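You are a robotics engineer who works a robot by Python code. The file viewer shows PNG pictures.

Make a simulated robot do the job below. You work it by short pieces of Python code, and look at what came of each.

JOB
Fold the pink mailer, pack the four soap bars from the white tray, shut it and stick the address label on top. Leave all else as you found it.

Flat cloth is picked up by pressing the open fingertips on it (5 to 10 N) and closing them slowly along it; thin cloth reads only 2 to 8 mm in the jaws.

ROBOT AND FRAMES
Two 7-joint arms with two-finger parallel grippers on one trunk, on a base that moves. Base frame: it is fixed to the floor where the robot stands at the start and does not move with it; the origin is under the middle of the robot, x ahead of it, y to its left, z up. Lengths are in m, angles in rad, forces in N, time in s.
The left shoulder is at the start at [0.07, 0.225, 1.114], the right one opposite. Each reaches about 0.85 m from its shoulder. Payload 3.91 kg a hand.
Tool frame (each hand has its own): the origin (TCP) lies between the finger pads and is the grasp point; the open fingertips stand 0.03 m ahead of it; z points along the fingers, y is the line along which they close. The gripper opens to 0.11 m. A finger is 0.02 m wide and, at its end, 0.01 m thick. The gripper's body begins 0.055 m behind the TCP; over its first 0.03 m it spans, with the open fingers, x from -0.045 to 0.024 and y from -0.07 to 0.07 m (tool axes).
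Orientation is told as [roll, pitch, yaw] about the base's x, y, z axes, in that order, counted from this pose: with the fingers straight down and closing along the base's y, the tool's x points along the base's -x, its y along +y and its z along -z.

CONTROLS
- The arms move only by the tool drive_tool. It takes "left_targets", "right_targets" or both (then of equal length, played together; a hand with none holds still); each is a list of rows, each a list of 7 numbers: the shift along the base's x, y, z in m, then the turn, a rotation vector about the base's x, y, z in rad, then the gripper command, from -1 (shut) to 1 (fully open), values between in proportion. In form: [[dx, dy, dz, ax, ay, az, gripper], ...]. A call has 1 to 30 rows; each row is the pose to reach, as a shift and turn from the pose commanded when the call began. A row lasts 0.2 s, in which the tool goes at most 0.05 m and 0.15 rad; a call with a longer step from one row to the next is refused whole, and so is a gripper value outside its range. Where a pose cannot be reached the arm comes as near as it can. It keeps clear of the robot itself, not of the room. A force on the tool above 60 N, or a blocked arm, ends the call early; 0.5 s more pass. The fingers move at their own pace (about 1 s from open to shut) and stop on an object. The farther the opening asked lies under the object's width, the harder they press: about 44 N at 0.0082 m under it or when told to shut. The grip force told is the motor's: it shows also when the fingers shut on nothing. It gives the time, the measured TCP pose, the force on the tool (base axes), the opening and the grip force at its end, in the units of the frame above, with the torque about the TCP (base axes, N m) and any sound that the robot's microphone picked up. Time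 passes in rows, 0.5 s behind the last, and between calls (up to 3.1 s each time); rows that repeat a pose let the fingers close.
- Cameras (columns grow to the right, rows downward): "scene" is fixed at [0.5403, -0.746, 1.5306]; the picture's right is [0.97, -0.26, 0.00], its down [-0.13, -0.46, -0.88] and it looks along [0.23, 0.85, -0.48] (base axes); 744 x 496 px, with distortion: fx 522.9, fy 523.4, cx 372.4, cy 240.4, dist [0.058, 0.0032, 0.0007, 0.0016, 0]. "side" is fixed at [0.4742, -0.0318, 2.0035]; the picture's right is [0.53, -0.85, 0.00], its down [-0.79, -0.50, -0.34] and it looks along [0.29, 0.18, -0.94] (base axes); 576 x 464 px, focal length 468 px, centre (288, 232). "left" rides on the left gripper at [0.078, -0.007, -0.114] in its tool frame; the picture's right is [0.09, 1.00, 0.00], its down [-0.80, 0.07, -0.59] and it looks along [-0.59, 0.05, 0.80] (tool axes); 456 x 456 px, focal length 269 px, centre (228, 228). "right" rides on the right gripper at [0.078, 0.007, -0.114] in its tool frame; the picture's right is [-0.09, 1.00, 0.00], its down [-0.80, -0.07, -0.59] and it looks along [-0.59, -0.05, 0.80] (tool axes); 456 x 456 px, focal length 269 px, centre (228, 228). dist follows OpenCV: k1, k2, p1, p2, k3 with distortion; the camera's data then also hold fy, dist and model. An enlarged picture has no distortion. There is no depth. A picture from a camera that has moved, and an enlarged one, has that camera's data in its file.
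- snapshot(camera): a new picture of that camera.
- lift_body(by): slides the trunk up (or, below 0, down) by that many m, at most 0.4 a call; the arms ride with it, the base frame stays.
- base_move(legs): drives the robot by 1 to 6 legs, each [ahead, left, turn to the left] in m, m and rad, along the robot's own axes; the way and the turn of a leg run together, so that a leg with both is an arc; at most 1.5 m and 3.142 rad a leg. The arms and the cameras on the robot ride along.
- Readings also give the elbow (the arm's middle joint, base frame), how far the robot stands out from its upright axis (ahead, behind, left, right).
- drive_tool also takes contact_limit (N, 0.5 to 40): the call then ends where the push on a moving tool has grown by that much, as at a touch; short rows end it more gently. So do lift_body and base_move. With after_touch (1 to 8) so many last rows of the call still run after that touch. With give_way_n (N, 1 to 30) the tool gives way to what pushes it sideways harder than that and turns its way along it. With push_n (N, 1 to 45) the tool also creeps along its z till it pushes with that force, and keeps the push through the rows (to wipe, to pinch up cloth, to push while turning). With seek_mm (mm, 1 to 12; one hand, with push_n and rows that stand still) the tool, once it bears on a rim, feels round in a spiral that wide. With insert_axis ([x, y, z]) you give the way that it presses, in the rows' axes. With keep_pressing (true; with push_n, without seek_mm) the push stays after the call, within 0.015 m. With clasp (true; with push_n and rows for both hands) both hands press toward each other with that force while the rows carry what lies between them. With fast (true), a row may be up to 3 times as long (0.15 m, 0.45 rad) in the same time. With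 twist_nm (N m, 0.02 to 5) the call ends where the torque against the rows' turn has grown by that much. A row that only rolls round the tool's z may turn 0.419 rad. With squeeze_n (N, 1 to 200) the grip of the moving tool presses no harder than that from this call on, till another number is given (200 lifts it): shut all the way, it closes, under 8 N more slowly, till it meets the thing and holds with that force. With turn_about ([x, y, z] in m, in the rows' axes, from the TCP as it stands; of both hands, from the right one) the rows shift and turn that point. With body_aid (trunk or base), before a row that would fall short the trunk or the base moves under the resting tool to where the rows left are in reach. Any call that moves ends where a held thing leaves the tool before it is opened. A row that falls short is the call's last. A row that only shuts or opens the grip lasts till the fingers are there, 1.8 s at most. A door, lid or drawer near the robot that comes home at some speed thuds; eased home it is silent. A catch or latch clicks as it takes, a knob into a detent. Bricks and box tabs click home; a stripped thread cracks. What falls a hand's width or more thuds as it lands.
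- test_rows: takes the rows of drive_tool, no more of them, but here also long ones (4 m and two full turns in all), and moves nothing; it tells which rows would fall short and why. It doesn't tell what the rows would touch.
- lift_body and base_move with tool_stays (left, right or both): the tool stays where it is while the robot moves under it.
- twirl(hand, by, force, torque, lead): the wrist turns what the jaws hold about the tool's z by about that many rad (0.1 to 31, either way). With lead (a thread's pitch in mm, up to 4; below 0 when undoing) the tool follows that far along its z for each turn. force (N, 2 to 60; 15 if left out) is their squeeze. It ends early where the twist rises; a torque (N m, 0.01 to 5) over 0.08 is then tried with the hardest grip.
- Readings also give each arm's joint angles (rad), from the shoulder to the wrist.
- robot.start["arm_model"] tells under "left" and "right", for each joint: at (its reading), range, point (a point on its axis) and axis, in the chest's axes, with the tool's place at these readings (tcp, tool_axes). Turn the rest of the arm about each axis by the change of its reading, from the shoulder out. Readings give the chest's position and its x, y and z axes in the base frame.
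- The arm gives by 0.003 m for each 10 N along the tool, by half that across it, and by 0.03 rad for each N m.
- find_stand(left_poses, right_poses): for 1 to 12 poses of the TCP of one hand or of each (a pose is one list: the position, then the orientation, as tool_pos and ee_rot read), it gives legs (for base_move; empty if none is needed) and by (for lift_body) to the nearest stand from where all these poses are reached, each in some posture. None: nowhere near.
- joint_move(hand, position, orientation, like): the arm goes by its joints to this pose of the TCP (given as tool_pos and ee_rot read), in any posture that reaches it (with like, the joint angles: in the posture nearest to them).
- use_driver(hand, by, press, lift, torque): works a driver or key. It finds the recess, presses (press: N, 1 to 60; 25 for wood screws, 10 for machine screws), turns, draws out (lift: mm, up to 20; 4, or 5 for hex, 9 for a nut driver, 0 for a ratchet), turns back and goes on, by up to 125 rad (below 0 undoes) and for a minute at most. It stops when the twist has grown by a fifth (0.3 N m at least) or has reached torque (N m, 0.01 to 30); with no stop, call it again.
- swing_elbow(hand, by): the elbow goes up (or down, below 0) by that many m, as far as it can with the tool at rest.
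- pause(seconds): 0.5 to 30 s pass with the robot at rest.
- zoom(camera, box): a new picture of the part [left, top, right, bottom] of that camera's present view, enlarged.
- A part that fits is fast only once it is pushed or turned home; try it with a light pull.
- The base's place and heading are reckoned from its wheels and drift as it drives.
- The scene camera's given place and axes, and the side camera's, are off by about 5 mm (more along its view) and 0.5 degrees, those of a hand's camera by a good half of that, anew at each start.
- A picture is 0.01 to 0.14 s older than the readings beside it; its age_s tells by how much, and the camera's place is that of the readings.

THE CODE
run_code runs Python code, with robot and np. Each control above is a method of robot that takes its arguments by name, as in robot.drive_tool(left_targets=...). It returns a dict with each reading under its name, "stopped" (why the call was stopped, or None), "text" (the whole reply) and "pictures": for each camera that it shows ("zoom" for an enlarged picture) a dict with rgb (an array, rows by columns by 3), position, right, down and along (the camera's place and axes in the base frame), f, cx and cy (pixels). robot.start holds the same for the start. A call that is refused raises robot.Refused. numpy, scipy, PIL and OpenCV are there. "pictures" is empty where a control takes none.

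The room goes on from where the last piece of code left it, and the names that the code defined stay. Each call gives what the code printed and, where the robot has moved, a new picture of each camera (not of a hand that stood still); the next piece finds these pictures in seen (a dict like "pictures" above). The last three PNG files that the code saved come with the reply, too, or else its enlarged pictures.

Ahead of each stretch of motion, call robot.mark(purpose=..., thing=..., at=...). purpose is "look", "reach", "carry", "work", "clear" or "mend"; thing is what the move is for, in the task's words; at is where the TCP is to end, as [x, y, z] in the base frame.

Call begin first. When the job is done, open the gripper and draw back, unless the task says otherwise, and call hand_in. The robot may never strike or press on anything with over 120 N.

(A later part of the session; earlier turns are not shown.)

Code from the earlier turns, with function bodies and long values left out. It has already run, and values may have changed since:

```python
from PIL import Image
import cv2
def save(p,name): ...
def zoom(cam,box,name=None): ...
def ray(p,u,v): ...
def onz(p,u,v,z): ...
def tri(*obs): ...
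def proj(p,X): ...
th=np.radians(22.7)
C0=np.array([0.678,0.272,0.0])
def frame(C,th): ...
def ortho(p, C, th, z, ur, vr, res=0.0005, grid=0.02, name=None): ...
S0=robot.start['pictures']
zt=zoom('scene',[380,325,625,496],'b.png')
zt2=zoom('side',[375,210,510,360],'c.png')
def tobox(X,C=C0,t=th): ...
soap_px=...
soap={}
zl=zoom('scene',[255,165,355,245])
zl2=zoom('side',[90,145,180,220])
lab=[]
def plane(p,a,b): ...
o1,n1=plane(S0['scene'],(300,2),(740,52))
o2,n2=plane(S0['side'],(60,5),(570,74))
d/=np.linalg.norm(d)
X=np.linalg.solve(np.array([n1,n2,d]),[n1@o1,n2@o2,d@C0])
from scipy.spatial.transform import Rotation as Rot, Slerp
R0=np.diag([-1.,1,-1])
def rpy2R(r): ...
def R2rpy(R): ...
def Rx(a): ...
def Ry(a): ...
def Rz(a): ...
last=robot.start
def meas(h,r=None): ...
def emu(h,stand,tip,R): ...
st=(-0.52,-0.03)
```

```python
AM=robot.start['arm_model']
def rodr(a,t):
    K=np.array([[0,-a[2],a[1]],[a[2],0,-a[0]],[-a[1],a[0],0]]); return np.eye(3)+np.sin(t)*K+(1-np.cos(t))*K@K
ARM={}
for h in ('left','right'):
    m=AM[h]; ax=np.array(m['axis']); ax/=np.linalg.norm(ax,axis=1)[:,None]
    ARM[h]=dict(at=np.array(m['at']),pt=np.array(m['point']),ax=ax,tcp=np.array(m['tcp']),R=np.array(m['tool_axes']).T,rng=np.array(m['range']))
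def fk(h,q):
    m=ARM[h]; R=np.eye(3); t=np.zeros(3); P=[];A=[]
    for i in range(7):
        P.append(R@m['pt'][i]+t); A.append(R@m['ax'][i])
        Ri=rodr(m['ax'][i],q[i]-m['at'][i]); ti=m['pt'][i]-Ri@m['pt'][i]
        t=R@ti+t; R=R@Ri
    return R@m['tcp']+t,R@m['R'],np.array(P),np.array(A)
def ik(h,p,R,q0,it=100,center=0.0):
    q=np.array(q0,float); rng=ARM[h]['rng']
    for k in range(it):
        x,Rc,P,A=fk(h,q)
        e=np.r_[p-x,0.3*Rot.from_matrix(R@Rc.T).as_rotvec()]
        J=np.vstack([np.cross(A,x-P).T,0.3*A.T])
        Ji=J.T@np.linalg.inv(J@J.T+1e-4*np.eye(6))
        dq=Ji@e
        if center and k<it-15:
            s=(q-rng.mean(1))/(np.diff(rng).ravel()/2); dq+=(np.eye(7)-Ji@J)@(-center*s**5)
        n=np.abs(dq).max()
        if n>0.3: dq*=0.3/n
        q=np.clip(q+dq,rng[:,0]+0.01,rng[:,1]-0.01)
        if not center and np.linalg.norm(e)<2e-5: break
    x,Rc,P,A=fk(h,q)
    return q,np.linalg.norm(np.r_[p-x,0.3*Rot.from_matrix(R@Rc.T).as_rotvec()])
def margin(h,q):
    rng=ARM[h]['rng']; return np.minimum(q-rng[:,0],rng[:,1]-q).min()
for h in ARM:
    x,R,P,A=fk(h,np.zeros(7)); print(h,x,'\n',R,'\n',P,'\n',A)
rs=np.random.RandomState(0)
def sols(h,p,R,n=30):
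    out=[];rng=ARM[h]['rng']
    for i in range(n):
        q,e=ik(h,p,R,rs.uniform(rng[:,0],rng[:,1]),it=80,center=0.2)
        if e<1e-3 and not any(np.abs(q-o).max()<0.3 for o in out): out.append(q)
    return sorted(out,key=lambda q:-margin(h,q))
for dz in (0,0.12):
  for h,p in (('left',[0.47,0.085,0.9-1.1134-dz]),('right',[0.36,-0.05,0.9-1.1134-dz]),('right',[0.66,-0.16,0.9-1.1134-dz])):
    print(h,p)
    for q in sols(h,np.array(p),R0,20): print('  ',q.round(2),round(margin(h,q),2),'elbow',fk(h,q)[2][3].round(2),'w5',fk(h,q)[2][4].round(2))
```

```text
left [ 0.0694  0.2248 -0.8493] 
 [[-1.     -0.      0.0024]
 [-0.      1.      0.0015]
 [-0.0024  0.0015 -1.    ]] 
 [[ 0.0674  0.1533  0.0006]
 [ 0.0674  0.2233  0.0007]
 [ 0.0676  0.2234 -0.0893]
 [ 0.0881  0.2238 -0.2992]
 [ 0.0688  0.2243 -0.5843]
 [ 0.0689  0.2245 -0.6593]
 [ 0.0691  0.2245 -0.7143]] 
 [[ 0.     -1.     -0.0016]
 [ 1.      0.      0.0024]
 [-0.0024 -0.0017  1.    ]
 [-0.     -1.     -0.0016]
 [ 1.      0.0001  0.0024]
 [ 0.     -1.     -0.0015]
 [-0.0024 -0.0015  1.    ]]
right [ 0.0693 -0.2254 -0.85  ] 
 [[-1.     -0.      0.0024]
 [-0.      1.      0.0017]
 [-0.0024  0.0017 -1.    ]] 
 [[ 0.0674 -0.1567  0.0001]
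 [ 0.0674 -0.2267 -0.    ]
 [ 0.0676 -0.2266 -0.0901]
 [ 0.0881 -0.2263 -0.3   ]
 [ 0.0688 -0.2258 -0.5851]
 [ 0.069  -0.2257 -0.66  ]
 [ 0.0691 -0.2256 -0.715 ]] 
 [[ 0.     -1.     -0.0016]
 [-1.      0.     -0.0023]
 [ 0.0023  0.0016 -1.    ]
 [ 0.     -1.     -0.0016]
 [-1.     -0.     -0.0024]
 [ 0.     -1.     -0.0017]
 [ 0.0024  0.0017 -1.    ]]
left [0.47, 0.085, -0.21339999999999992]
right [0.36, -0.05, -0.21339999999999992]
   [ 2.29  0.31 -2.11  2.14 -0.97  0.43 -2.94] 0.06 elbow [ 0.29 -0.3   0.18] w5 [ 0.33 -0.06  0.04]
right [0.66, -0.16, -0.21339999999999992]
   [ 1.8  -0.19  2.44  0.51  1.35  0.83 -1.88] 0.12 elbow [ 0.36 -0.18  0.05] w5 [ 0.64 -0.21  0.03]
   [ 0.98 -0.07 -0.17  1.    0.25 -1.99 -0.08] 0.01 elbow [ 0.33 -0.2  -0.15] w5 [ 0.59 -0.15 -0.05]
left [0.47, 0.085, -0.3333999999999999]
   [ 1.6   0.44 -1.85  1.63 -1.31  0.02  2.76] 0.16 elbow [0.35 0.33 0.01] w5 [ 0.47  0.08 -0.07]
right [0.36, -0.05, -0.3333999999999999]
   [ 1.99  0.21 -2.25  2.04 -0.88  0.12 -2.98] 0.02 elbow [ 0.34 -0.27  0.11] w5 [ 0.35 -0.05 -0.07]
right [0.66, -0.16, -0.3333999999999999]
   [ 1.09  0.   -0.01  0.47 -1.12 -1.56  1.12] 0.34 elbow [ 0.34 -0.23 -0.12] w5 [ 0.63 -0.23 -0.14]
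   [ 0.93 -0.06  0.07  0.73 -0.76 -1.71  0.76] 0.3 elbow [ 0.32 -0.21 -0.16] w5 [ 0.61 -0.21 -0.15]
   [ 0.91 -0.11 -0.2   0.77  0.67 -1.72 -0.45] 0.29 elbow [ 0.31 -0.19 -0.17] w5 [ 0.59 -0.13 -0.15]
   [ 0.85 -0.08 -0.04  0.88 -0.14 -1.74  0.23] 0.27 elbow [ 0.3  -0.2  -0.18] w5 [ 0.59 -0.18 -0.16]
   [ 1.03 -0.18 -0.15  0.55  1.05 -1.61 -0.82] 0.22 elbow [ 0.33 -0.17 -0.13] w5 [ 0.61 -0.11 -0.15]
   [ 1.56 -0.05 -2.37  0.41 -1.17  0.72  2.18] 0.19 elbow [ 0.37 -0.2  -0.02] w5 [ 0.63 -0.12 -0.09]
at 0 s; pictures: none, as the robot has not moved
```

```python
def best(h,p,R):
    sg=1 if h=='left' else -1
    out=None
    for q0 in ([0.4,0.1,0,1.3,0,-1.6,0],[0.4,0.5,-0.5,1.4,-0.4,-1.2,0.5],[0.4,0.5,-0.5,1.4,0.4,-1.2,-0.5],[0.4,0.1,0,1.3,0,-1.6,1.5],[0.4,0.1,0,1.3,0,-1.6,-1.5]):
        q,e=ik(h,p,R,q0,it=60,center=0.15)
        if e<1e-3 and (out is None or margin(h,q)>margin(h,out)): out=q
    return out
P=0.075; st=(-0.505,-0.03)
poses=[('hold','left',(-P,0.06,0),R0),('front','right',(-P-0.097,-0.08,0),Rz(90)@R0),('front2','right',(-P-0.0,-0.08,0.06),Rz(90)@R0),('wing','right',(0.24-P,-0.122,0),R0),
('sideR','right',(-P,-0.222,0),R0),('sideRtop','right',(-P,-0.121,0.13),R0),('holdR','right',(-P,-0.06,0),R0),('sideL','left',(-P,0.222,0),R0),('mint','right',(0.129,-0.536,0.008),R0),('peach','right',(-0.08,-0.54,0.008),R0)]
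for dz in (0.12,0.17,0.22):
    print('dz',dz)
    for nm,h,tip,R in poses:
        p=np.array([tip[0]-st[0]-0.009,tip[1]-st[1],0.869+tip[2]-1.1134-dz])-0.03*R[:,2]
        q=best(h,p,R)
        print('  ',nm,None if q is None else (q.round(2),round(margin(h,q),2),fk(h,q)[2][3].round(2)))
za=zoom('side',[100,310,330,464],'a.png'); zb=zoom('scene',[150,230,420,496],'b.png'); zc=zoom('right',[100,0,456,260],'c.png')
```

```text
dz 0.12
   hold None
   front None
   front2 None
   wing (array([ 1.  , -0.13, -0.04,  0.61, -0.73, -1.63,  0.86]), np.float64(0.27), array([ 0.33, -0.19, -0.14]))
   sideR None
   sideRtop None
   holdR None
   sideL None
   mint (array([ 1.05,  0.48,  0.25,  0.45, -0.67, -1.56,  0.13]), np.float64(0.41), array([ 0.31, -0.37, -0.11]))
   peach None
dz 0.17
   hold (array([ 0.04, -0.02, -0.36,  1.88, -0.  , -1.92,  0.36]), np.float64(0.09), array([ 0.1 ,  0.21, -0.3 ]))
   front (array([-0.16,  0.08, -0.57,  2.1 , -0.06, -1.92, -0.94]), np.float64(0.09), array([ 0.04, -0.24, -0.3 ]))
   front2 None
   wing (array([ 1.01, -0.11, -0.15,  0.47, -0.62, -1.46,  0.79]), np.float64(0.29), array([ 0.33, -0.19, -0.14]))
   sideR (array([-0.03, -0.  , -0.09,  1.96, -0.02, -1.93,  0.11]), np.float64(0.08), array([ 0.08, -0.22, -0.3 ]))
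   sideRtop None
   holdR (array([ 0.11, -0.06, -0.5 ,  1.78, -0.  , -1.91,  0.51]), np.float64(0.1), array([ 0.12, -0.2 , -0.29]))
   sideL (array([-0.03, -0.02,  0.09,  1.96, -0.04, -1.92, -0.06]), np.float64(0.08), array([ 0.08,  0.22, -0.3 ]))
   mint (array([ 0.97,  0.38,  0.25,  0.47,  0.07, -1.49, -0.53]), np.float64(0.44), array([ 0.31, -0.34, -0.14]))
   peach (array([ 0.23,  0.16,  0.69,  1.62, -0.07, -1.9 , -0.64]), np.float64(0.11), array([ 0.15, -0.29, -0.28]))
dz 0.22
   hold (array([-0.01, -0.04, -0.3 ,  1.77, -0.18, -1.78,  0.48]), np.float64(0.23), array([ 0.08,  0.21, -0.3 ]))
   front (array([-0.17,  0.14, -0.61,  1.99,  0.05, -1.77, -1.  ]), np.float64(0.23), array([ 0.03, -0.26, -0.3 ]))
   front2 (array([ 0.1 , -0.04, -0.47,  1.83,  0.01, -1.94, -1.11]), np.float64(0.07), array([ 0.11, -0.2 , -0.3 ]))
   wing (array([ 1.  , -0.16, -0.16,  0.34, -0.2 , -1.34,  0.41]), np.float64(0.24), array([ 0.33, -0.18, -0.14]))
   sideR (array([-0.06,  0.05, -0.16,  1.85,  0.17, -1.79, -0.01]), np.float64(0.22), array([ 0.07, -0.24, -0.3 ]))
   sideRtop None
   holdR (array([ 0.07, -0.07, -0.46,  1.68, -0.14, -1.77,  0.61]), np.float64(0.23), array([ 0.11, -0.2 , -0.3 ]))
   sideL (array([-0.07,  0.03,  0.03,  1.85,  0.15, -1.78, -0.17]), np.float64(0.22), array([ 0.07,  0.23, -0.3 ]))
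   mint None
   peach (array([ 0.18,  0.17,  0.64,  1.52,  0.11, -1.77, -0.76]), np.float64(0.24), array([ 0.14, -0.29, -0.29]))
at 0 s; pictures: a.png, b.png, c.png
```

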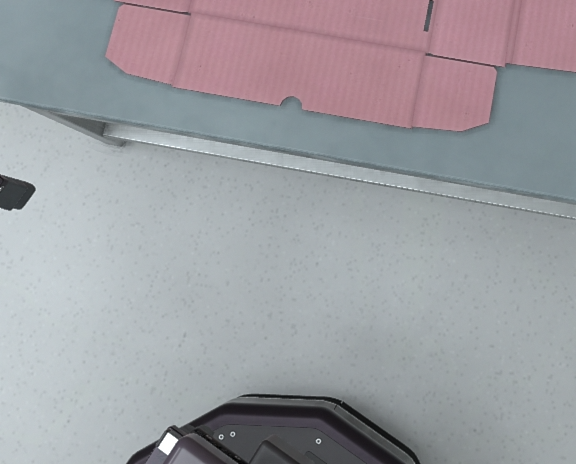

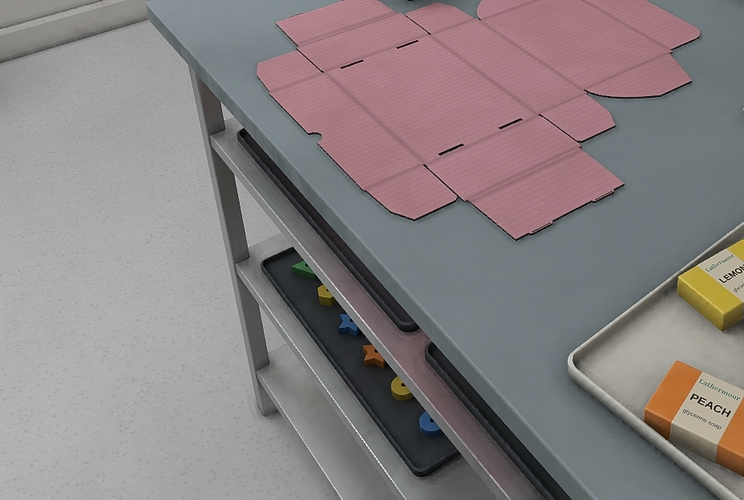

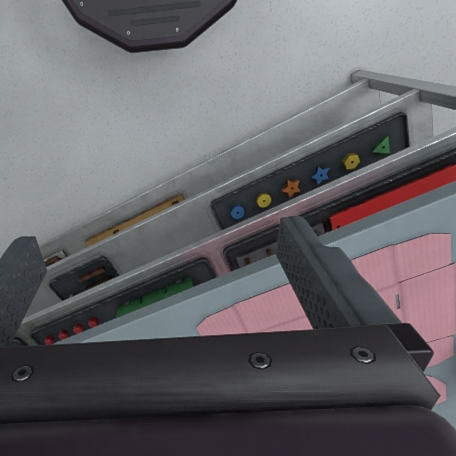

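```python
for a in [(243,397),(341,401),(417,460)]:
    for b in [(129,48),(190,44),(236,5),(77,25)]:
        x,e=tri((za,*a),(zc,*b))
        if e[0]<0.012: print(a,b,x,round(e[0],4),'radius',np.hypot(x[0]+0.0058,x[1]))
# shelves' front corners at the left leg: scene and right-hand camera
for a,b in [((257,371),(368,82)),((236,262),(418,92)),((262,413),(357,72))]:
    x,e=tri((zb,*a),(zc,*b)); print('leg',tobox(x),e)
o1,n1=plane(zb,(257,373),(365,497)); o2,n2=plane(za,(110,137),(570,217))
d=np.cross(n1,n2);d/=np.linalg.norm(d); X=np.linalg.solve(np.array([n1,n2,d]),[n1@o1,n2@o2,d@C0]); print('low shelf edge',tobox(X),d)
```

```text
(417, 460) (129, 48) [ 0.249  -0.0815  0.0168] 0.0082 radius 0.2675258009008295
leg [-0.1446  0.4138  0.127 ] [0.001840785559107373, 0.0018407855591073218]
leg [-0.1496  0.407   0.3866] [0.004945088485114191, 0.00494508848511433]
leg [-0.143   0.4448 -0.0145] [0.003906965219114078, 0.003906965219114033]
low shelf edge [-0.1502  0.0843  0.2282] [-0.3373  0.8818 -0.3296]
at 0 s; pictures: none, as the robot has not moved
```

```python
def show(r,hs=('left','right')):
    global last; last=r
    print('t=%.1f'%r['clock'],'stopped:',r['stopped'])
    for h in hs:
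        if h+'_tool_pos' in r: print(' ',h,np.array(r[h+'_tool_pos']),np.degrees(r[h+'_ee_rot']).round(1),'F',r[h+'_ft_force'],'T',r[h+'_ft_torque'],'w',r[h+'_gripper_width'],'g',r[h+'_grasp_force'],'q',np.round(r[h+'_joint angles'],2))
def tochest(p,R,r=None):
    r=r or last; A=np.array(r['chest axes']).T; return A.T@(p-np.array(r['chest position'])),A.T@R
RL=Ry(-10)@R0; pL=np.array([0.46,0.10,0.869+0.08])-0.03*RL[:,2]
RR=Ry(-8)@Rz(90)@R0; pR=np.array([0.34,-0.10,0.869+0.08])-0.03*RR[:,2]
off=np.array([0.003,0.002,1.1134+0.25])
qL=best('left',pL-off,RL); qR=best('right',pR-off,RR); print(qL,qR)
robot.mark(purpose='reach',thing='pink mailer',at=[float(x) for x in pR])
r=robot.lift_body(by=0.25); show(r); print(r['text'])
```

```text
[ 0.0611  0.088  -0.4421  1.8847  0.1866 -1.749   0.2659] [-0.2509  0.2407 -0.5074  2.2198  0.0387 -1.7674 -1.0519]
t=3.6 stopped: None
  left [0.355  0.3696 1.3244] [-0.1  0.2 -0.1] F [0.7, -0.2, -0.2] T [0.01, -0.01, 0.03] w 0.1099 g 0.1 q [ 0.13  2.33  0.21  2.05 -1.46  0.82  2.12]
  right [0.3082 0.0141 1.4253] [-0.1  0.1  0. ] F [-0.5, -0.6, 0.0] T [0.0, -0.02, 0.01] w 0.1098 g 0.0 q [ 2.96  0.19 -1.95  1.82 -1.07  1.29 -3.  ]
clock: 3.6
left_tool_pos: [0.355, 0.3696, 1.3244]
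left_ee_rot: [-0.001, 0.003, -0.001]
left_ft_force: [0.7, -0.2, -0.2]
left_ft_torque: [0.01, -0.01, 0.03]
left_gripper_width: 0.1099
left_grasp_force: 0.1
left_joint angles: [0.127, 2.334, 0.206, 2.046, -1.461, 0.822, 2.124]
left_elbow: [0.0626, 0.4375, 1.5741]
right_tool_pos: [0.3082, 0.0141, 1.4253]
right_ee_rot: [-0.001, 0.001, 0.0]
right_ft_force: [-0.5, -0.6, 0.0]
right_ft_torque: [0.0, -0.02, 0.01]
right_gripper_width: 0.1098
right_grasp_force: 0.0
right_joint angles: [2.958, 0.194, -1.946, 1.82, -1.07, 1.293, -3.004]
right_elbow: [0.1331, -0.2658, 1.6543]
trunk travel left (down, up): [-0.859, 0.081]
robot x, y, heading: [-0.0058, 0.0008, 0.001]
stands out: [0.407, 0.265, 0.522, 0.325]
chest position: [0.0044, 0.0023, 1.363]
chest axes: [[1.0, 0.0, -0.0025], [0.0, 1.0, -0.0017], [0.0025, 0.0017, 1.0]]
at 4 s; pictures: scene, right, left, side
```

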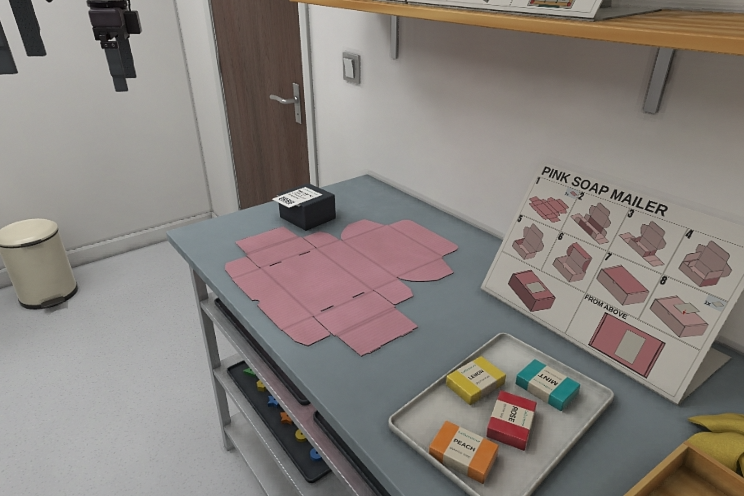

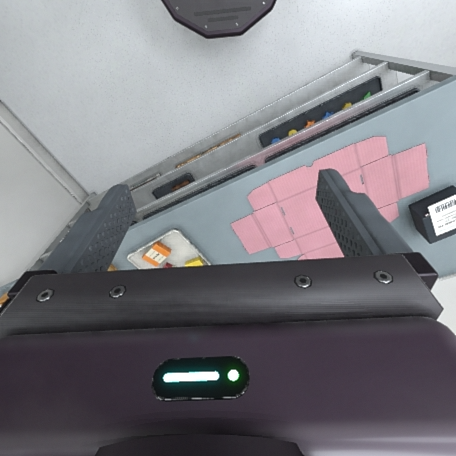

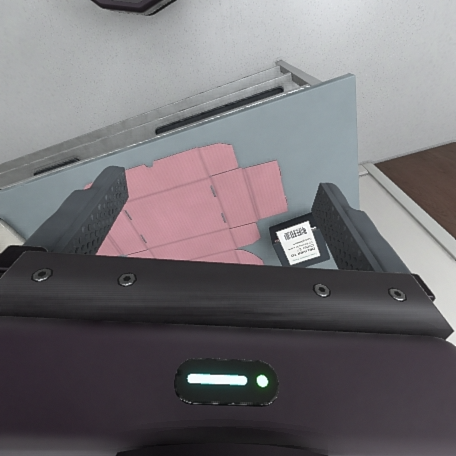

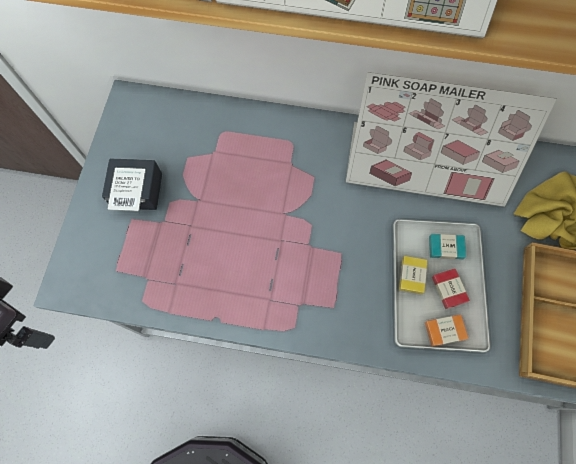

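```python
fl=lambda a:[float(x) for x in a]
r=robot.joint_move(hand='right',position=fl(pR),orientation=fl(R2rpy(RR)),like=fl(qR)); show(r)
robot.mark(purpose='reach',thing='pink mailer',at=fl(pL))
r=robot.joint_move(hand='left',position=fl(pL),orientation=fl(R2rpy(RL)),like=fl(qL)); show(r); print(r['text'])
```

```text
Traceback (most recent call last):
  File "code15", line 3, in <module>
    r=robot.joint_move(hand='right',position=fl(pR),orientation=fl(R2rpy(RR)),like=fl(qR)); show(r)
Refused: it found no way there; nothing moved
at 4 s; pictures: scene, side
```

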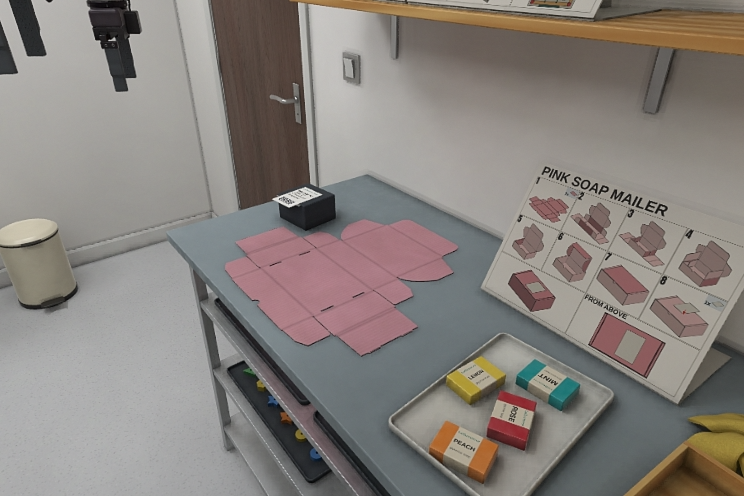

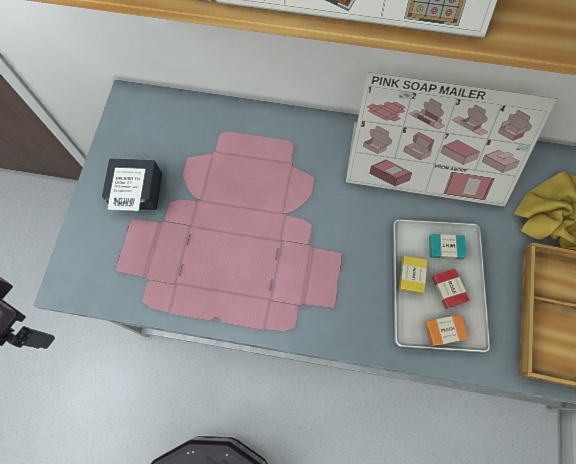

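```python
def jdev(h,q0,q1,pr=False):
    X=np.array([fk(h,q0+(q1-q0)*s)[0] for s in np.linspace(0,1,15)])
    a,b=X[0],X[-1]; t=np.clip((X-a)@(b-a)/((b-a)@(b-a)),0,1); d=np.linalg.norm(X-(a+t[:,None]*(b-a)),axis=1)
    if pr: print(np.c_[X,d].round(2))
    return d.max(), min(a[2],b[2])-X[:,2].min()
q0R=np.array(last['right_joint angles']); q0L=np.array(last['left_joint angles'])
print(jdev('right',q0R,qR,True)); print(jdev('left',q0L,qL,True))
def trow(h,wps,g=1):
    p0,Rc=meas(h)
    return [fl(list(p-p0)+list(Rot.from_matrix(R@Rc.T).as_rotvec())+[g]) for p,R in wps]
print(robot.test_rows(right_targets=trow('right',[(pR,RR)]))['text'])
print(robot.test_rows(left_targets=trow('left',[(pL,RL)]))['text'])
```

```text
[[ 0.3   0.01  0.06  0.  ]
 [ 0.32  0.05  0.01  0.05]
 [ 0.32  0.09 -0.03  0.1 ]
 [ 0.3   0.14 -0.05  0.16]
 [ 0.29  0.19 -0.06  0.2 ]
 [ 0.28  0.23 -0.05  0.24]
 [ 0.29  0.25 -0.02  0.25]
 [ 0.32  0.25 -0.    0.25]
 [ 0.36  0.24  0.    0.24]
 [ 0.42  0.2  -0.02  0.24]
 [ 0.46  0.15 -0.07  0.23]
 [ 0.48  0.09 -0.14  0.21]
 [ 0.47  0.03 -0.23  0.17]
 [ 0.42 -0.04 -0.32  0.1 ]
 [ 0.33 -0.1  -0.38  0.  ]]
(np.float64(0.2529569993835746), np.float64(0.0))
[[ 0.35  0.37 -0.03  0.  ]
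 [ 0.39  0.38 -0.07  0.04]
 [ 0.43  0.38 -0.1   0.08]
 [ 0.47  0.38 -0.12  0.12]
 [ 0.5   0.37 -0.15  0.15]
 [ 0.53  0.37 -0.17  0.18]
 [ 0.56  0.36 -0.19  0.2 ]
 [ 0.58  0.35 -0.22  0.21]
 [ 0.58  0.34 -0.24  0.21]
 [ 0.58  0.32 -0.27  0.21]
 [ 0.57  0.3  -0.31  0.2 ]
 [ 0.55  0.26 -0.34  0.17]
 [ 0.53  0.22 -0.37  0.13]
 [ 0.49  0.16 -0.38  0.07]
 [ 0.45  0.1  -0.38  0.  ]]
(np.float64(0.21480677494520514), np.float64(0.0))
right hand would fall short: row 1 (row 1: joint 1, 7 at its end (1 is at the shoulder); short by 0.374 m and 1.292 rad; another posture of the arm reaches the last pose; with body_aid the robot looks for a place from which the rows are in reach)
left hand would fall short: row 1 (row 1: joint 1, 2 at its end (1 is at the shoulder); short by 0.082 m and 0.035 rad; another posture of the arm reaches the last pose; with body_aid the robot looks for a place from which the rows are in reach)
at 4 s; pictures: scene, side
```

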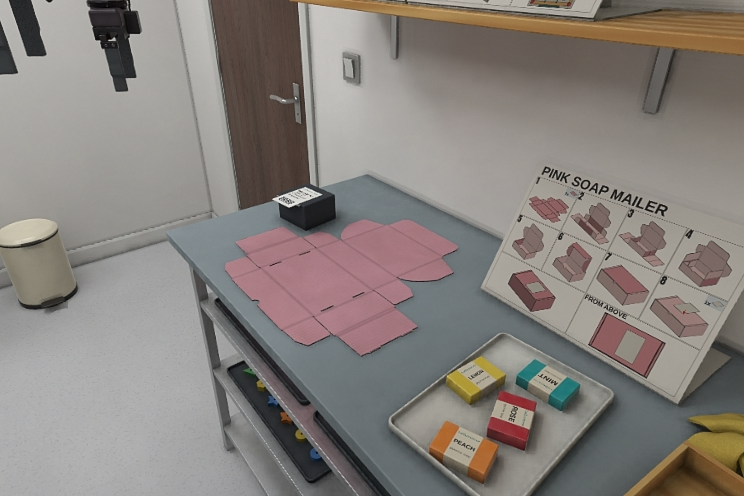

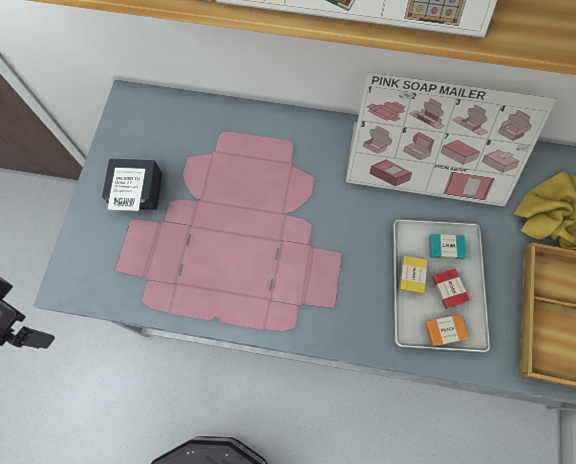

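```python
from scipy.optimize import minimize
def pathX(h,qs,n=10):
    return np.array([fk(h,a+(b-a)*s)[0] for a,b in zip(qs[:-1],qs[1:]) for s in np.linspace(0,1,n)])
def via(h,q0,q1):
    rng=ARM[h]['rng']
    def c(q):
        X=pathX(h,[q0,q,q1],7); L=np.linalg.norm(np.diff(X,axis=0),axis=1).sum()
        return L+0.05*(np.linalg.norm(q-q0)+np.linalg.norm(q1-q))+5*np.maximum(0.3-X[:,0],0).sum()*0.2
    bs=None
    for s in (0.35,0.5,0.65):
        o=minimize(c,q0+(q1-q0)*s,bounds=[(a+0.15,b-0.15) for a,b in rng],method='L-BFGS-B',options={'maxiter':40})
        if bs is None or o.fun<bs.fun: bs=o
    return bs.x
qmR=via('right',q0R,qR); print(qmR,jdev('right',q0R,qmR),jdev('right',qmR,qR)); print(pathX('right',[q0R,qmR,qR],6).round(2)); print(fk('right',qmR)[1],fk('right',qmR)[2])
for q2 in (0.1,0.3,0.5,0.7,0.9):
    s=qL.copy(); s[1]=q2; s[2]-=0.3*q2; s[4]-=q2
    q,e=ik('left',pL-off,RL,s); print(q.round(2),round(e,4),round(margin('left',q),2),jdev('left',q0L,q))
```

```text
[ 0.6478  0.5059 -1.1081  2.3633 -1.3161 -1.5114 -1.6747] (np.float64(0.09045010830850142), np.float64(0.0)) (np.float64(0.022574741983987658), np.float64(0.0))
[[ 0.3   0.01  0.06]
 [ 0.36  0.04 -0.04]
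 [ 0.38  0.07 -0.13]
 [ 0.38  0.09 -0.18]
 [ 0.39  0.07 -0.22]
 [ 0.38 -0.   -0.25]
 [ 0.38 -0.   -0.25]
 [ 0.38  0.01 -0.25]
 [ 0.39 -0.   -0.27]
 [ 0.38 -0.03 -0.3 ]
 [ 0.37 -0.06 -0.34]
 [ 0.33 -0.1  -0.38]]
[[ 0.1384  0.6133  0.7777]
 [ 0.8235 -0.5075  0.2536]
 [ 0.5501  0.6053 -0.5753]] [[ 0.0674 -0.1567  0.0001]
 [ 0.0674 -0.2267 -0.    ]
 [ 0.115  -0.2703 -0.0628]
 [ 0.2386 -0.3561 -0.2106]
 [ 0.271  -0.097  -0.0947]
 [ 0.2299 -0.0517 -0.138 ]
 [ 0.2727 -0.0378 -0.1696]]
[ 0.05  0.08 -0.42  1.89  0.13 -1.75  0.3 ] 0.0 0.26 (np.float64(0.2121310855164948), np.float64(0.0))
[ 0.05  0.06 -0.39  1.89  0.04 -1.75  0.36] 0.0 0.26 (np.float64(0.20818517823882493), np.float64(0.0))
[ 0.04  0.04 -0.37  1.89 -0.03 -1.75  0.4 ] 0.0 0.26 (np.float64(0.20489059238631524), np.float64(0.0))
[ 0.03  0.03 -0.35  1.89 -0.1  -1.75  0.45] 0.0 0.26 (np.float64(0.20232151249659364), np.float64(0.0002242353781874984))
[ 0.03  0.02 -0.33  1.89 -0.14 -1.75  0.47] 0.0 0.26 (np.float64(0.200801541059712), np.float64(0.0005736093574146284))
at 4 s; pictures: none, as the robot has not moved
```

```python
def fromchest(p,R,r=None):
    r=r or last; A=np.array(r['chest axes']).T; return A@p+np.array(r['chest position']),A@R
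robot.mark(purpose='reach',thing='pink mailer',at=fl(pR))
pm,Rm=fromchest(*fk('right',qmR)[:2])
r=robot.joint_move(hand='right',position=fl(pm),orientation=fl(R2rpy(Rm)),like=fl(qmR)); show(r,['right'])
r=robot.joint_move(hand='right',position=fl(pR),orientation=fl(R2rpy(RR)),like=fl(qR)); show(r,['right'])
pL=np.array([0.46,0.125,0.869+0.08])-0.03*RL[:,2]
qL,e=ik('left',pL-off,RL,[0.0,0.0,-0.25,1.9,-0.4,-1.75,0.65]); print(qL,e,jdev('left',q0L,qL))
robot.mark(purpose='reach',thing='pink mailer',at=fl(pL))
r=robot.joint_move(hand='left',position=fl(pL),orientation=fl(R2rpy(RL)),like=fl(qL)); show(r); print(r['text'])
```

```text
t=9.2 stopped: None
  right [ 0.3821 -0.0019  1.1144] [ 46.2  33.1 -99.5] F [-0.4, 0.3, -0.9] T [0.02, 0.02, -0.01] w 0.1098 g 0.1 q [ 0.63  0.5  -1.09  2.37 -1.31 -1.52 -1.7 ]
t=11.6 stopped: None
  right [ 0.3355 -0.1007  0.9793] [-7.9 -0.3 89.9] F [-0.5, 0.5, -1.1] T [-0.01, 0.03, -0.03] w 0.1098 g 0.1 q [-0.26  0.23 -0.49  2.23  0.01 -1.76 -1.04]
[ 0.001  -0.0476 -0.171   1.9015 -0.413  -1.7555  0.568 ] 1.4632193475765627e-08 (np.float64(0.18520359932446165), np.float64(0.0))
t=17.4 stopped: None
  left [0.4549 0.1256 0.9799] [ -0.1 -10.1  -0.1] F [-0.2, 0.4, -0.1] T [-0.01, -0.01, 0.02] w 0.1099 g 0.0 q [-0.   -0.07 -0.14  1.91 -0.49 -1.76  0.61]
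  right [ 0.3359 -0.101   0.9791] [-8.  -0.2 90.1] F [0.2, 0.4, -0.3] T [0.03, -0.03, -0.03] w 0.1098 g 0.1 q [-0.27  0.23 -0.49  2.23 -0.   -1.76 -1.03]
clock: 17.4
left_tool_pos: [0.4549, 0.1256, 0.9799]
left_ee_rot: [-0.002, -0.177, -0.002]
left_ft_force: [-0.2, 0.4, -0.1]
left_ft_torque: [-0.01, -0.01, 0.02]
left_gripper_width: 0.1099
left_grasp_force: 0.0
left_joint angles: [-0.002, -0.066, -0.143, 1.909, -0.487, -1.761, 0.607]
left_elbow: [0.0921, 0.2027, 1.0633]
right_tool_pos: [0.3359, -0.101, 0.9791]
right_ee_rot: [-0.139, -0.004, 1.573]
right_ft_force: [0.2, 0.4, -0.3]
right_ft_torque: [0.03, -0.03, -0.03]
right_gripper_width: 0.1098
right_grasp_force: 0.1
right_joint angles: [-0.267, 0.227, -0.489, 2.231, -0.002, -1.765, -1.035]
right_elbow: [0.0087, -0.2841, 1.0751]
trunk travel left (down, up): [-0.859, 0.081]
robot x, y, heading: [-0.0058, 0.0008, 0.001]
stands out: [0.489, 0.265, 0.283, 0.352]
chest position: [0.0035, 0.0002, 1.3641]
chest axes: [[1.0, 0.0, -0.0023], [0.0, 1.0, 0.0001], [0.0023, -0.0001, 1.0]]
at 17 s; pictures: scene, right, left, side
```

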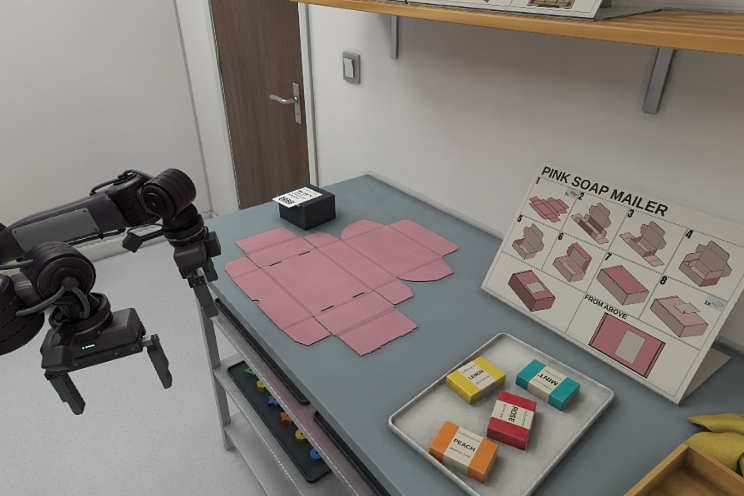

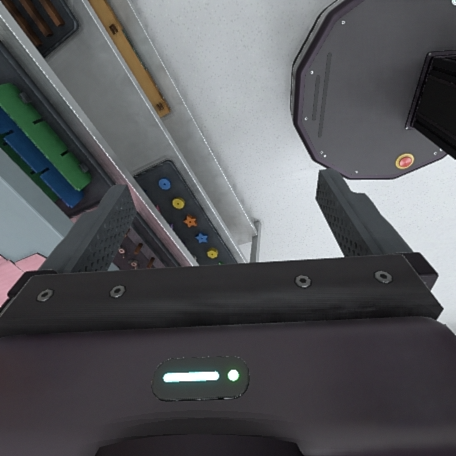

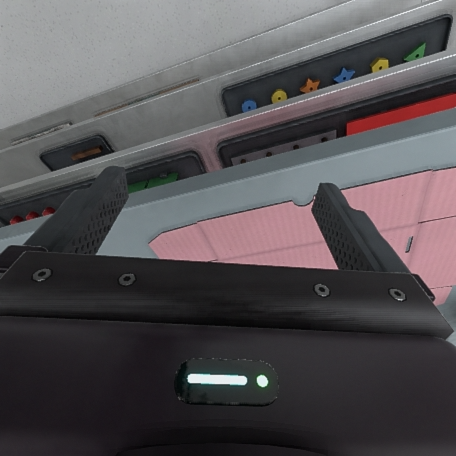

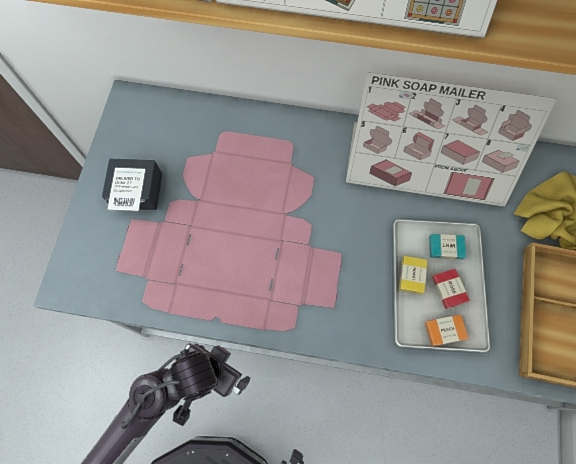

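```python
def emu2(st,**paths):
    kw={}
    for h,wps in paths.items():
        kw[h+'_targets']=trow(h,[(np.array([t[0]-st[0]-0.0058,t[1]-st[1]+0.0008,0.869+t[2]])-0.03*R[:,2],R) for t,R in wps])
    return robot.test_rows(**kw)['text']
st=(-0.48,-0.01);P=0.07
Y90=Rz(90)@R0
rp=[((-P-0.097,-0.09,0.0),Y90),((-P-0.06,-0.09,0.05),Y90),((-P+0.01,-0.09,0.06),Y90),((-P-0.02,-0.1,0.1),Ry(-8)@Y90),((0.24-P,-0.122,0.02),R0),((0.24-P,-0.122,0.0),R0),((0.24-P,-0.06,0.06),R0),
((0.17-P,-0.11,0.13),Ry(-20)@R0),((-P,-0.222,0.06),R0),((-P,-0.222,0.0),R0),((-P,-0.121,0.135),Ry(-15)@R0),((-P,-0.06,0.08),R0),((-P,-0.115,0.02),R0)]
lp=[((-P,0.07,0),R0)]*len(rp)
print(emu2(st,right=rp,left=lp))
```

```text
right hand would fall short: row 7, 9, 10, 12 (row 7: the arm would meet the robot's body; short by 0.011 m and 0.0 rad; another posture of the arm reaches the last pose; with body_aid the robot looks for a place from which the rows are in reach)
at 17 s; pictures: scene, side
```

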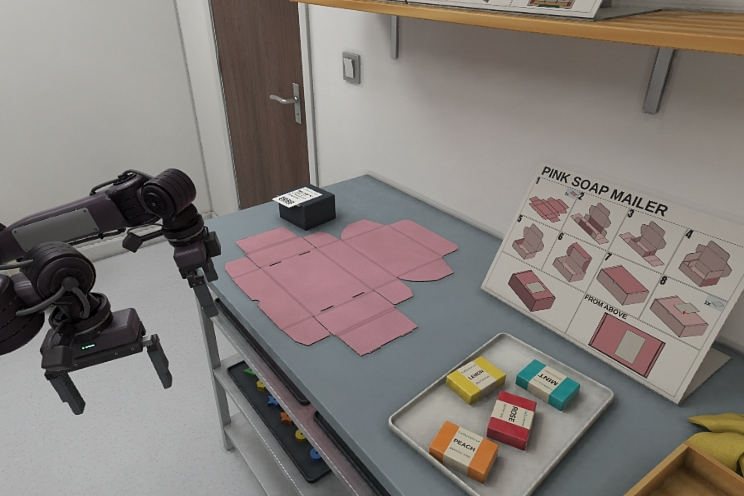

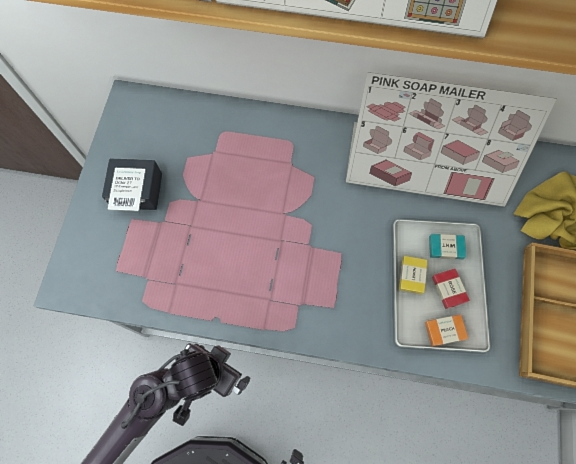

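```python
def t1(tip,R,via=[],lp=((-0.07,0.07,0),R0),st=st):
    rp=via+[(tip,R)]
    return emu2(st,right=rp,left=[lp]*len(rp))[:210]
for tip,R,nm in [((-P,-0.222,0.06),R0,'side60'),((-P,-0.222,0.0),R0,'side0'),((-P,-0.06,0.08),R0,'over'),((-P,-0.115,0.02),R0,'straddle'),((-P,-0.115,0.08),R0,'straddle hi'),((-P,-0.115,0.14),R0,'top'),((-P,-0.222,0.06),Ry(-10)@R0,'side60 t10'),((-P,-0.06,0.08),Ry(-15)@R0,'over t15')]:
    print(nm,t1(tip,R,via=[((-0.1,-0.15,0.06),Ry(-10)@Rz(45)@R0)]))
for v in (-0.06,-0.08,-0.1,-0.12):
    print(v,t1((0.17,v,0.06),R0,via=[((0.0,-0.15,0.06),Ry(-10)@Rz(45)@R0),((0.17,-0.15,0.06),R0)]))
```

```text
side60 right hand would fall short: row 2 (row 2: the arm would meet the robot's body; short by 0.069 m and 0.698 rad; another posture of the arm reaches the last pose; with body_aid the robot looks for a place from w
side0 right hand would fall short: row 2 (row 2: the arm would meet the robot's body; short by 0.058 m and 0.471 rad; another posture of the arm reaches the last pose; with body_aid the robot looks for a place from w
over right hand would fall short: row 2 (row 2: the arm would meet the robot's body; short by 0.093 m and 0.75 rad; another posture of the arm reaches the last pose; with body_aid the robot looks for a place from wh
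straddle right hand would fall short: row 2 (row 2: the arm would meet the robot's body; short by 0.057 m and 0.716 rad; another posture of the arm reaches the last pose; with body_aid the robot looks for a place from w
straddle hi right hand would fall short: row 2 (row 2: the arm would meet the robot's body; short by 0.049 m and 0.733 rad; another posture of the arm reaches the last pose; with body_aid the robot looks for a place from w
top right hand would fall short: row 2 (row 2: the arm would meet the robot's body; short by 0.089 m and 0.75 rad; another posture of the arm reaches the last pose; with body_aid the robot looks for a place from wh
side60 t10 right hand would fall short: row 2 (row 2: the arm would meet the robot's body; short by 0.039 m and 0.384 rad; another posture of the arm reaches the last pose; with body_aid the robot looks for a place from w
over t15 right hand would fall short: row 2 (row 2: the arm would meet the robot's body; short by 0.084 m and 0.698 rad; another posture of the arm reaches the last pose; with body_aid the robot looks for a place from w
-0.06 right hand would fall short: row 3 (row 3: the arm would meet the robot's body; short by 0.011 m and 0.0 rad; another posture of the arm reaches the last pose; with body_aid the robot looks for a place from whi
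-0.08 every row is in reach
-0.1 every row is in reach
-0.12 every row is in reach
at 17 s; pictures: scene, side
```

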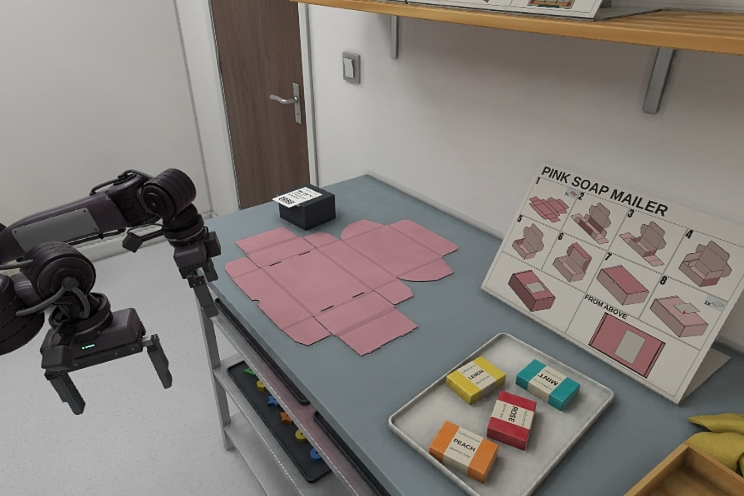

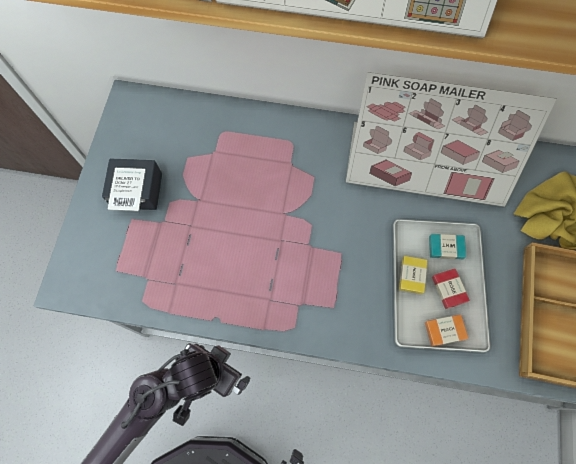

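```python
def dn(t,d): return (t[0],t[1],t[2]-d)
for d in (0.08,):
  for tip,R,nm in [((-P,-0.222,0.06),R0,'side60'),((-P,-0.222,0.0),R0,'side0'),((-P,-0.08,0.08),R0,'over'),((-P,-0.115,0.02),R0,'straddle'),((-P,-0.115,0.08),R0,'straddle hi'),((-P,-0.115,0.14),R0,'top'),((-P,-0.222,0.06),Ry(-10)@R0,'side60 t10'),((-P,-0.115,0.14),Ry(-20)@R0,'top t20')]:
    print(d,nm,t1(dn(tip,d),R,via=[((-0.1,-0.15,-0.02),Ry(-10)@Rz(45)@R0),((-0.05,-0.15,-0.06),Ry(-20)@R0)],lp=((-0.07,0.07,-d),R0)))
Y180=Rz(179)@R0
for tip,R,nm in [((-P,-0.222,0.06),Y180,'side60'),((-P,-0.222,0.0),Y180,'side0'),((-P,-0.115,0.02),Y180,'straddle'),((-P,-0.115,0.14),Ry(-15)@Y180,'top'),((0.17,-0.122,0.0),Y180,'wing')]:
    print('180',nm,t1(tip,R,via=[((-0.1,-0.15,0.06),Ry(-10)@Rz(135)@R0)]))
```

```text
0.08 side60 every row is in reach
0.08 side0 every row is in reach
0.08 over every row is in reach
0.08 straddle every row is in reach
0.08 straddle hi every row is in reach
0.08 top right hand would fall short: row 3 (row 3: the arm would meet the robot's body; short by 0.019 m and 0.052 rad; another posture of the arm reaches the last pose; with body_aid the robot looks for a place from w
0.08 side60 t10 every row is in reach
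0.08 top t20 every row is in reach
180 side60 every row is in reach
180 side0 every row is in reach
180 straddle every row is in reach
180 top every row is in reach
180 wing every row is in reach
at 17 s; pictures: scene, side
```

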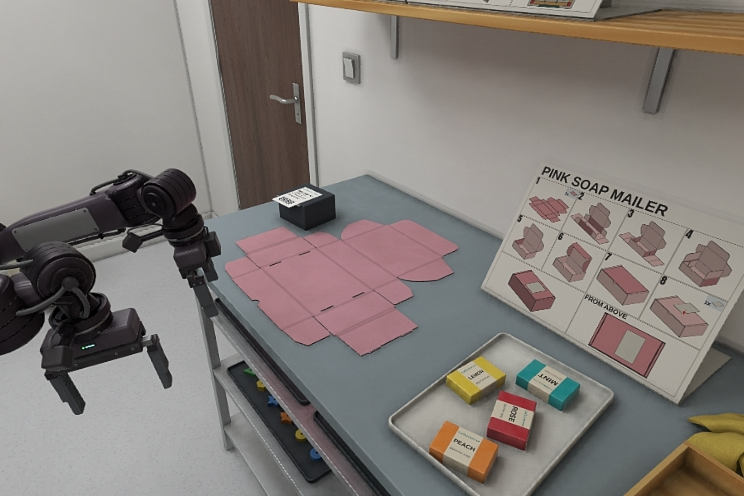

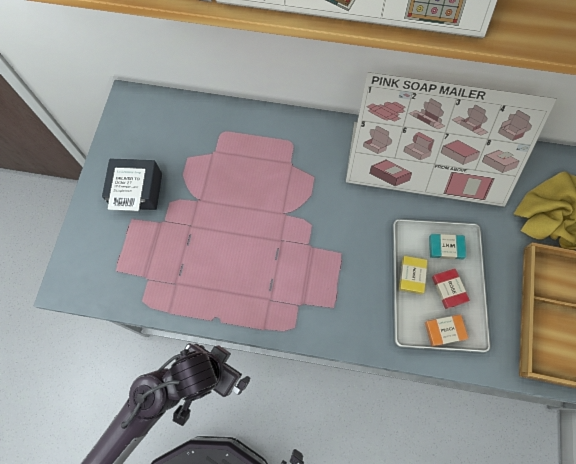

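```python
Cc,ex,ey=frame(C0,th)
def leg_to(xy,head):
    x,y,h=last['robot x, y, heading']; d=np.array(xy[:2])-[x,y]; dt=head-h
    c,s=np.cos(-(h+dt/2)),np.sin(-(h+dt/2)); v=np.array([c*d[0]-s*d[1],s*d[0]+c*d[1]])/np.sinc(dt/2/np.pi)
    return fl([v[0],v[1],dt])
tg=C0-0.48*ex-0.01*ey; lg=leg_to(tg,th); print(tg,lg)
robot.mark(purpose='reach',thing='pink mailer',at=fl(C0-0.02*ex+0.115*ey+[0,0,0.98]))
r=robot.base_move(legs=[lg]); show(r); print(r['robot x, y, heading'],tobox(r['robot x, y, heading']))
```

```text
[0.239  0.0775 0.    ] [0.2568365584936058, 0.02710226985296533, 0.3951897402027128]
t=19.4 stopped: None
  left [0.6167 0.3727 0.9774] [ -0.2 -10.   22.8] F [-0.1, 1.2, 0.0] T [0.01, 0.01, -0.05] w 0.1099 g 0.1 q [-0.01 -0.07 -0.14  1.92 -0.49 -1.76  0.61]
  right [0.5957 0.1176 0.9787] [ -7.8  -0.2 113. ] F [0.3, 0.4, -0.2] T [-0.04, 0.03, -0.01] w 0.1098 g 0.1 q [-0.27  0.23 -0.49  2.24 -0.   -1.76 -1.03]
[0.2473, 0.0763, 0.4] [-0.4729 -0.0143  0.4   ]
at 19 s; pictures: scene, right, left, side
```

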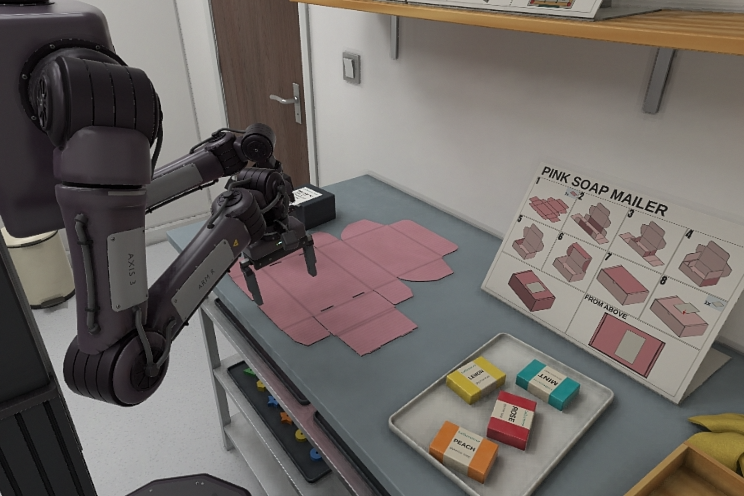

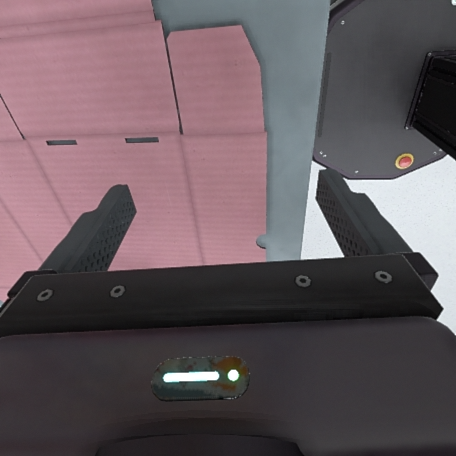

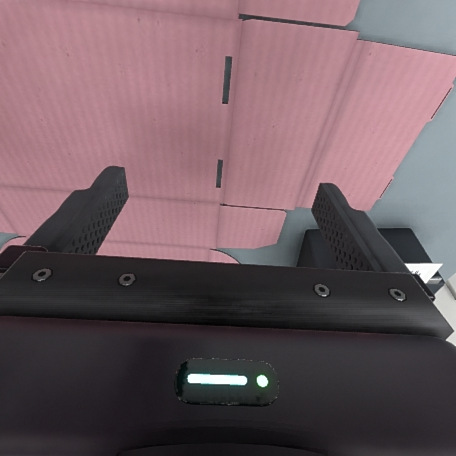

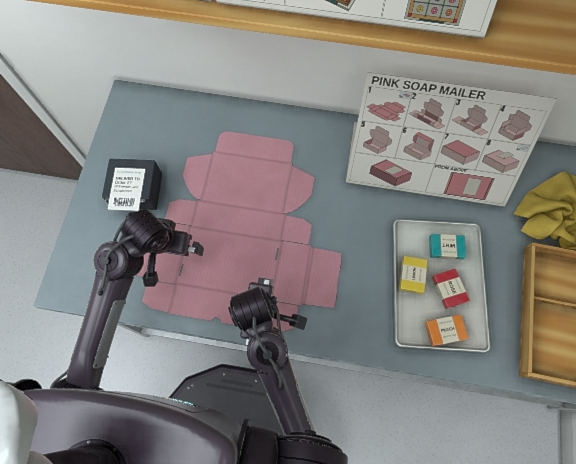

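```python
TZ=0.869
def hingeR(axis,deg): return Rot.from_rotvec(np.radians(deg)*np.array(axis,float)).as_matrix()
def model(a={}):
    # returns dict of polylines (mm, box frame, board mid-plane at w=1.5)
    g=lambda k:a.get(k,0.0); out={}
    def T(parent,pt,axis,deg):
        R=hingeR(axis,deg); pt=np.array([pt[0],pt[1],1.5]); M=np.eye(4); M[:3,:3]=R; M[:3,3]=pt-R@pt; return parent@M
    def add(n,M,pts):
        w=a.get('face',1.5); Q=np.array([[p[0],p[1],w,1] for p in pts]); out[n]=(Q@M.T)[:,:3]
    I=np.eye(4); Ms={}
    add('base',I,[(-77,-121),(77,-121),(77,121),(-77,121),(-77,-121)])
    for s in (1,-1):
        for t in (1,-1): add('slot%d%d'%(s,t),I,[(t*25,s*112.3),(t*56.5,s*112.3),(t*56.5,s*116.8),(t*25,s*116.8),(t*25,s*112.3)])
    for t,n in ((-1,'F'),(1,'B')):
        M=T(I,(t*77,0),(0,-t,0),g(n)); Ms[n]=M
        add(n,M,[(t*77,-118),(t*152,-118),(t*152,118),(t*77,118)])
        for s,m in ((1,'L'),(-1,'R')):
            E=T(M,(0,s*118),(s,0,0),g('e'+n+m)); Ms['e'+n+m]=E
            add('e'+n+m,E,[(t*80,s*118),(t*80,s*187),(t*83,s*191),(t*134,s*191),(t*146.5,s*165),(t*150,s*118)])
    L=T(Ms['B'],(152,0),(0,-1,0),g('lid')); Ms['lid']=L; add('lid',L,[(152,-110.5),(303,-110.5),(303,110.5),(152,110.5)])
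    Fp=T(L,(303,0),(0,-1,0),g('flap')); Ms['flap']=Fp; add('flap',Fp,[(303,-106),(354,-106),(368,-100),(374,-86),(374,86),(368,100),(354,106),(303,106)])
    for s,m in ((1,'L'),(-1,'R')):
        W=T(L,(0,s*110.5),(s,0,0),g('w'+m)); Ms['w'+m]=W
        add('w'+m,W,[(154,s*110.5),(160,s*130),(170,s*142),(182,s*153),(219,s*177),(273,s*177),(296,s*110.5)])
        O=T(I,(0,s*121),(s,0,0),g('o'+m)); Ms['o'+m]=O; add('o'+m,O,[(-78,s*121),(-78,s*197),(78,s*197),(78,s*121)])
        R1=T(O,(0,s*197),(s,0,0),g('i'+m)/2); N=T(R1,(0,s*203),(s,0,0),g('i'+m)/2); Ms['i'+m]=N
        add('i'+m,N,[(-74,s*203),(-71,s*276.5),(-55,s*276.5),(-53,s*279.5),(-28,s*279.5),(-26,s*276.5),(26,s*276.5),(28,s*279.5),(53,s*279.5),(55,s*276.5),(71,s*276.5),(74,s*203),(-74,s*203)])
    return out
def b2w(X,B):
    C,ex,ey=frame(B[:2].tolist()+[TZ],B[2]); X=np.atleast_2d(X)/1000.
    return C+X[:,0:1]*ex+X[:,1:2]*ey+X[:,2:3]*np.array([0,0,1.])
def w2b(X,B):
    C,ex,ey=frame(B[:2].tolist()+[TZ],B[2]); X=np.array(X)-C; return np.stack([X@ex,X@ey,X[...,2]],-1)*1000
def fingers(h,r=None):
    r=r or last; p,R=meas(h,r); w=r[h+'_gripper_width']/2; out=[]
    for s in (1,-1):
        for Q in ([(-.01,w,-.03),(-.01,w,.03),(.01,w,.03),(.01,w,-.03)],[(-.01,w,.03),(-.01,w+.01,.03),(.01,w+.01,.03),(.01,w,.03)]):
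            out.append(p+(np.array(Q)*[1,s,1])@R.T)
    return out
def overlay(p,lines,name,scale=2,col=(0,255,0),lines2=[]):
    im=cv2.resize(p['rgb'],None,fx=scale,fy=scale,interpolation=cv2.INTER_CUBIC).copy()
    for ls,c in ((lines,col),(lines2,(255,255,0))):
        for L in ls:
            for a,b in zip(L[:-1],L[1:]):
                S=np.linspace(a,b,8); ok=(S-p['position'])@p['along']>0.03
                uv=(proj(p,S[ok]))*scale if ok.sum()>1 else None
                if uv is not None and np.abs(uv).max()<1e4: cv2.polylines(im,[((uv-0.5)*16).round().astype(np.int32)],False,c,1,cv2.LINE_AA,4)
    Image.fromarray(im).save(name)
B=np.array([C0[0],C0[1],th])
M=[b2w(x,B) for x in model({'face':3}).values()]
overlay(seen['left'],M,'a.png',lines2=fingers('left')); overlay(seen['right'],M,'b.png',lines2=fingers('right'))
z=zoom('scene',[215,200,470,370]); overlay(z,M,'c.png',scale=1.5,lines2=fingers('right'))
cal0=dict(left=seen['left'],right=seen['right'],scene=z,r=last)
```

```text
at 19 s; pictures: a.png, b.png, c.png
```

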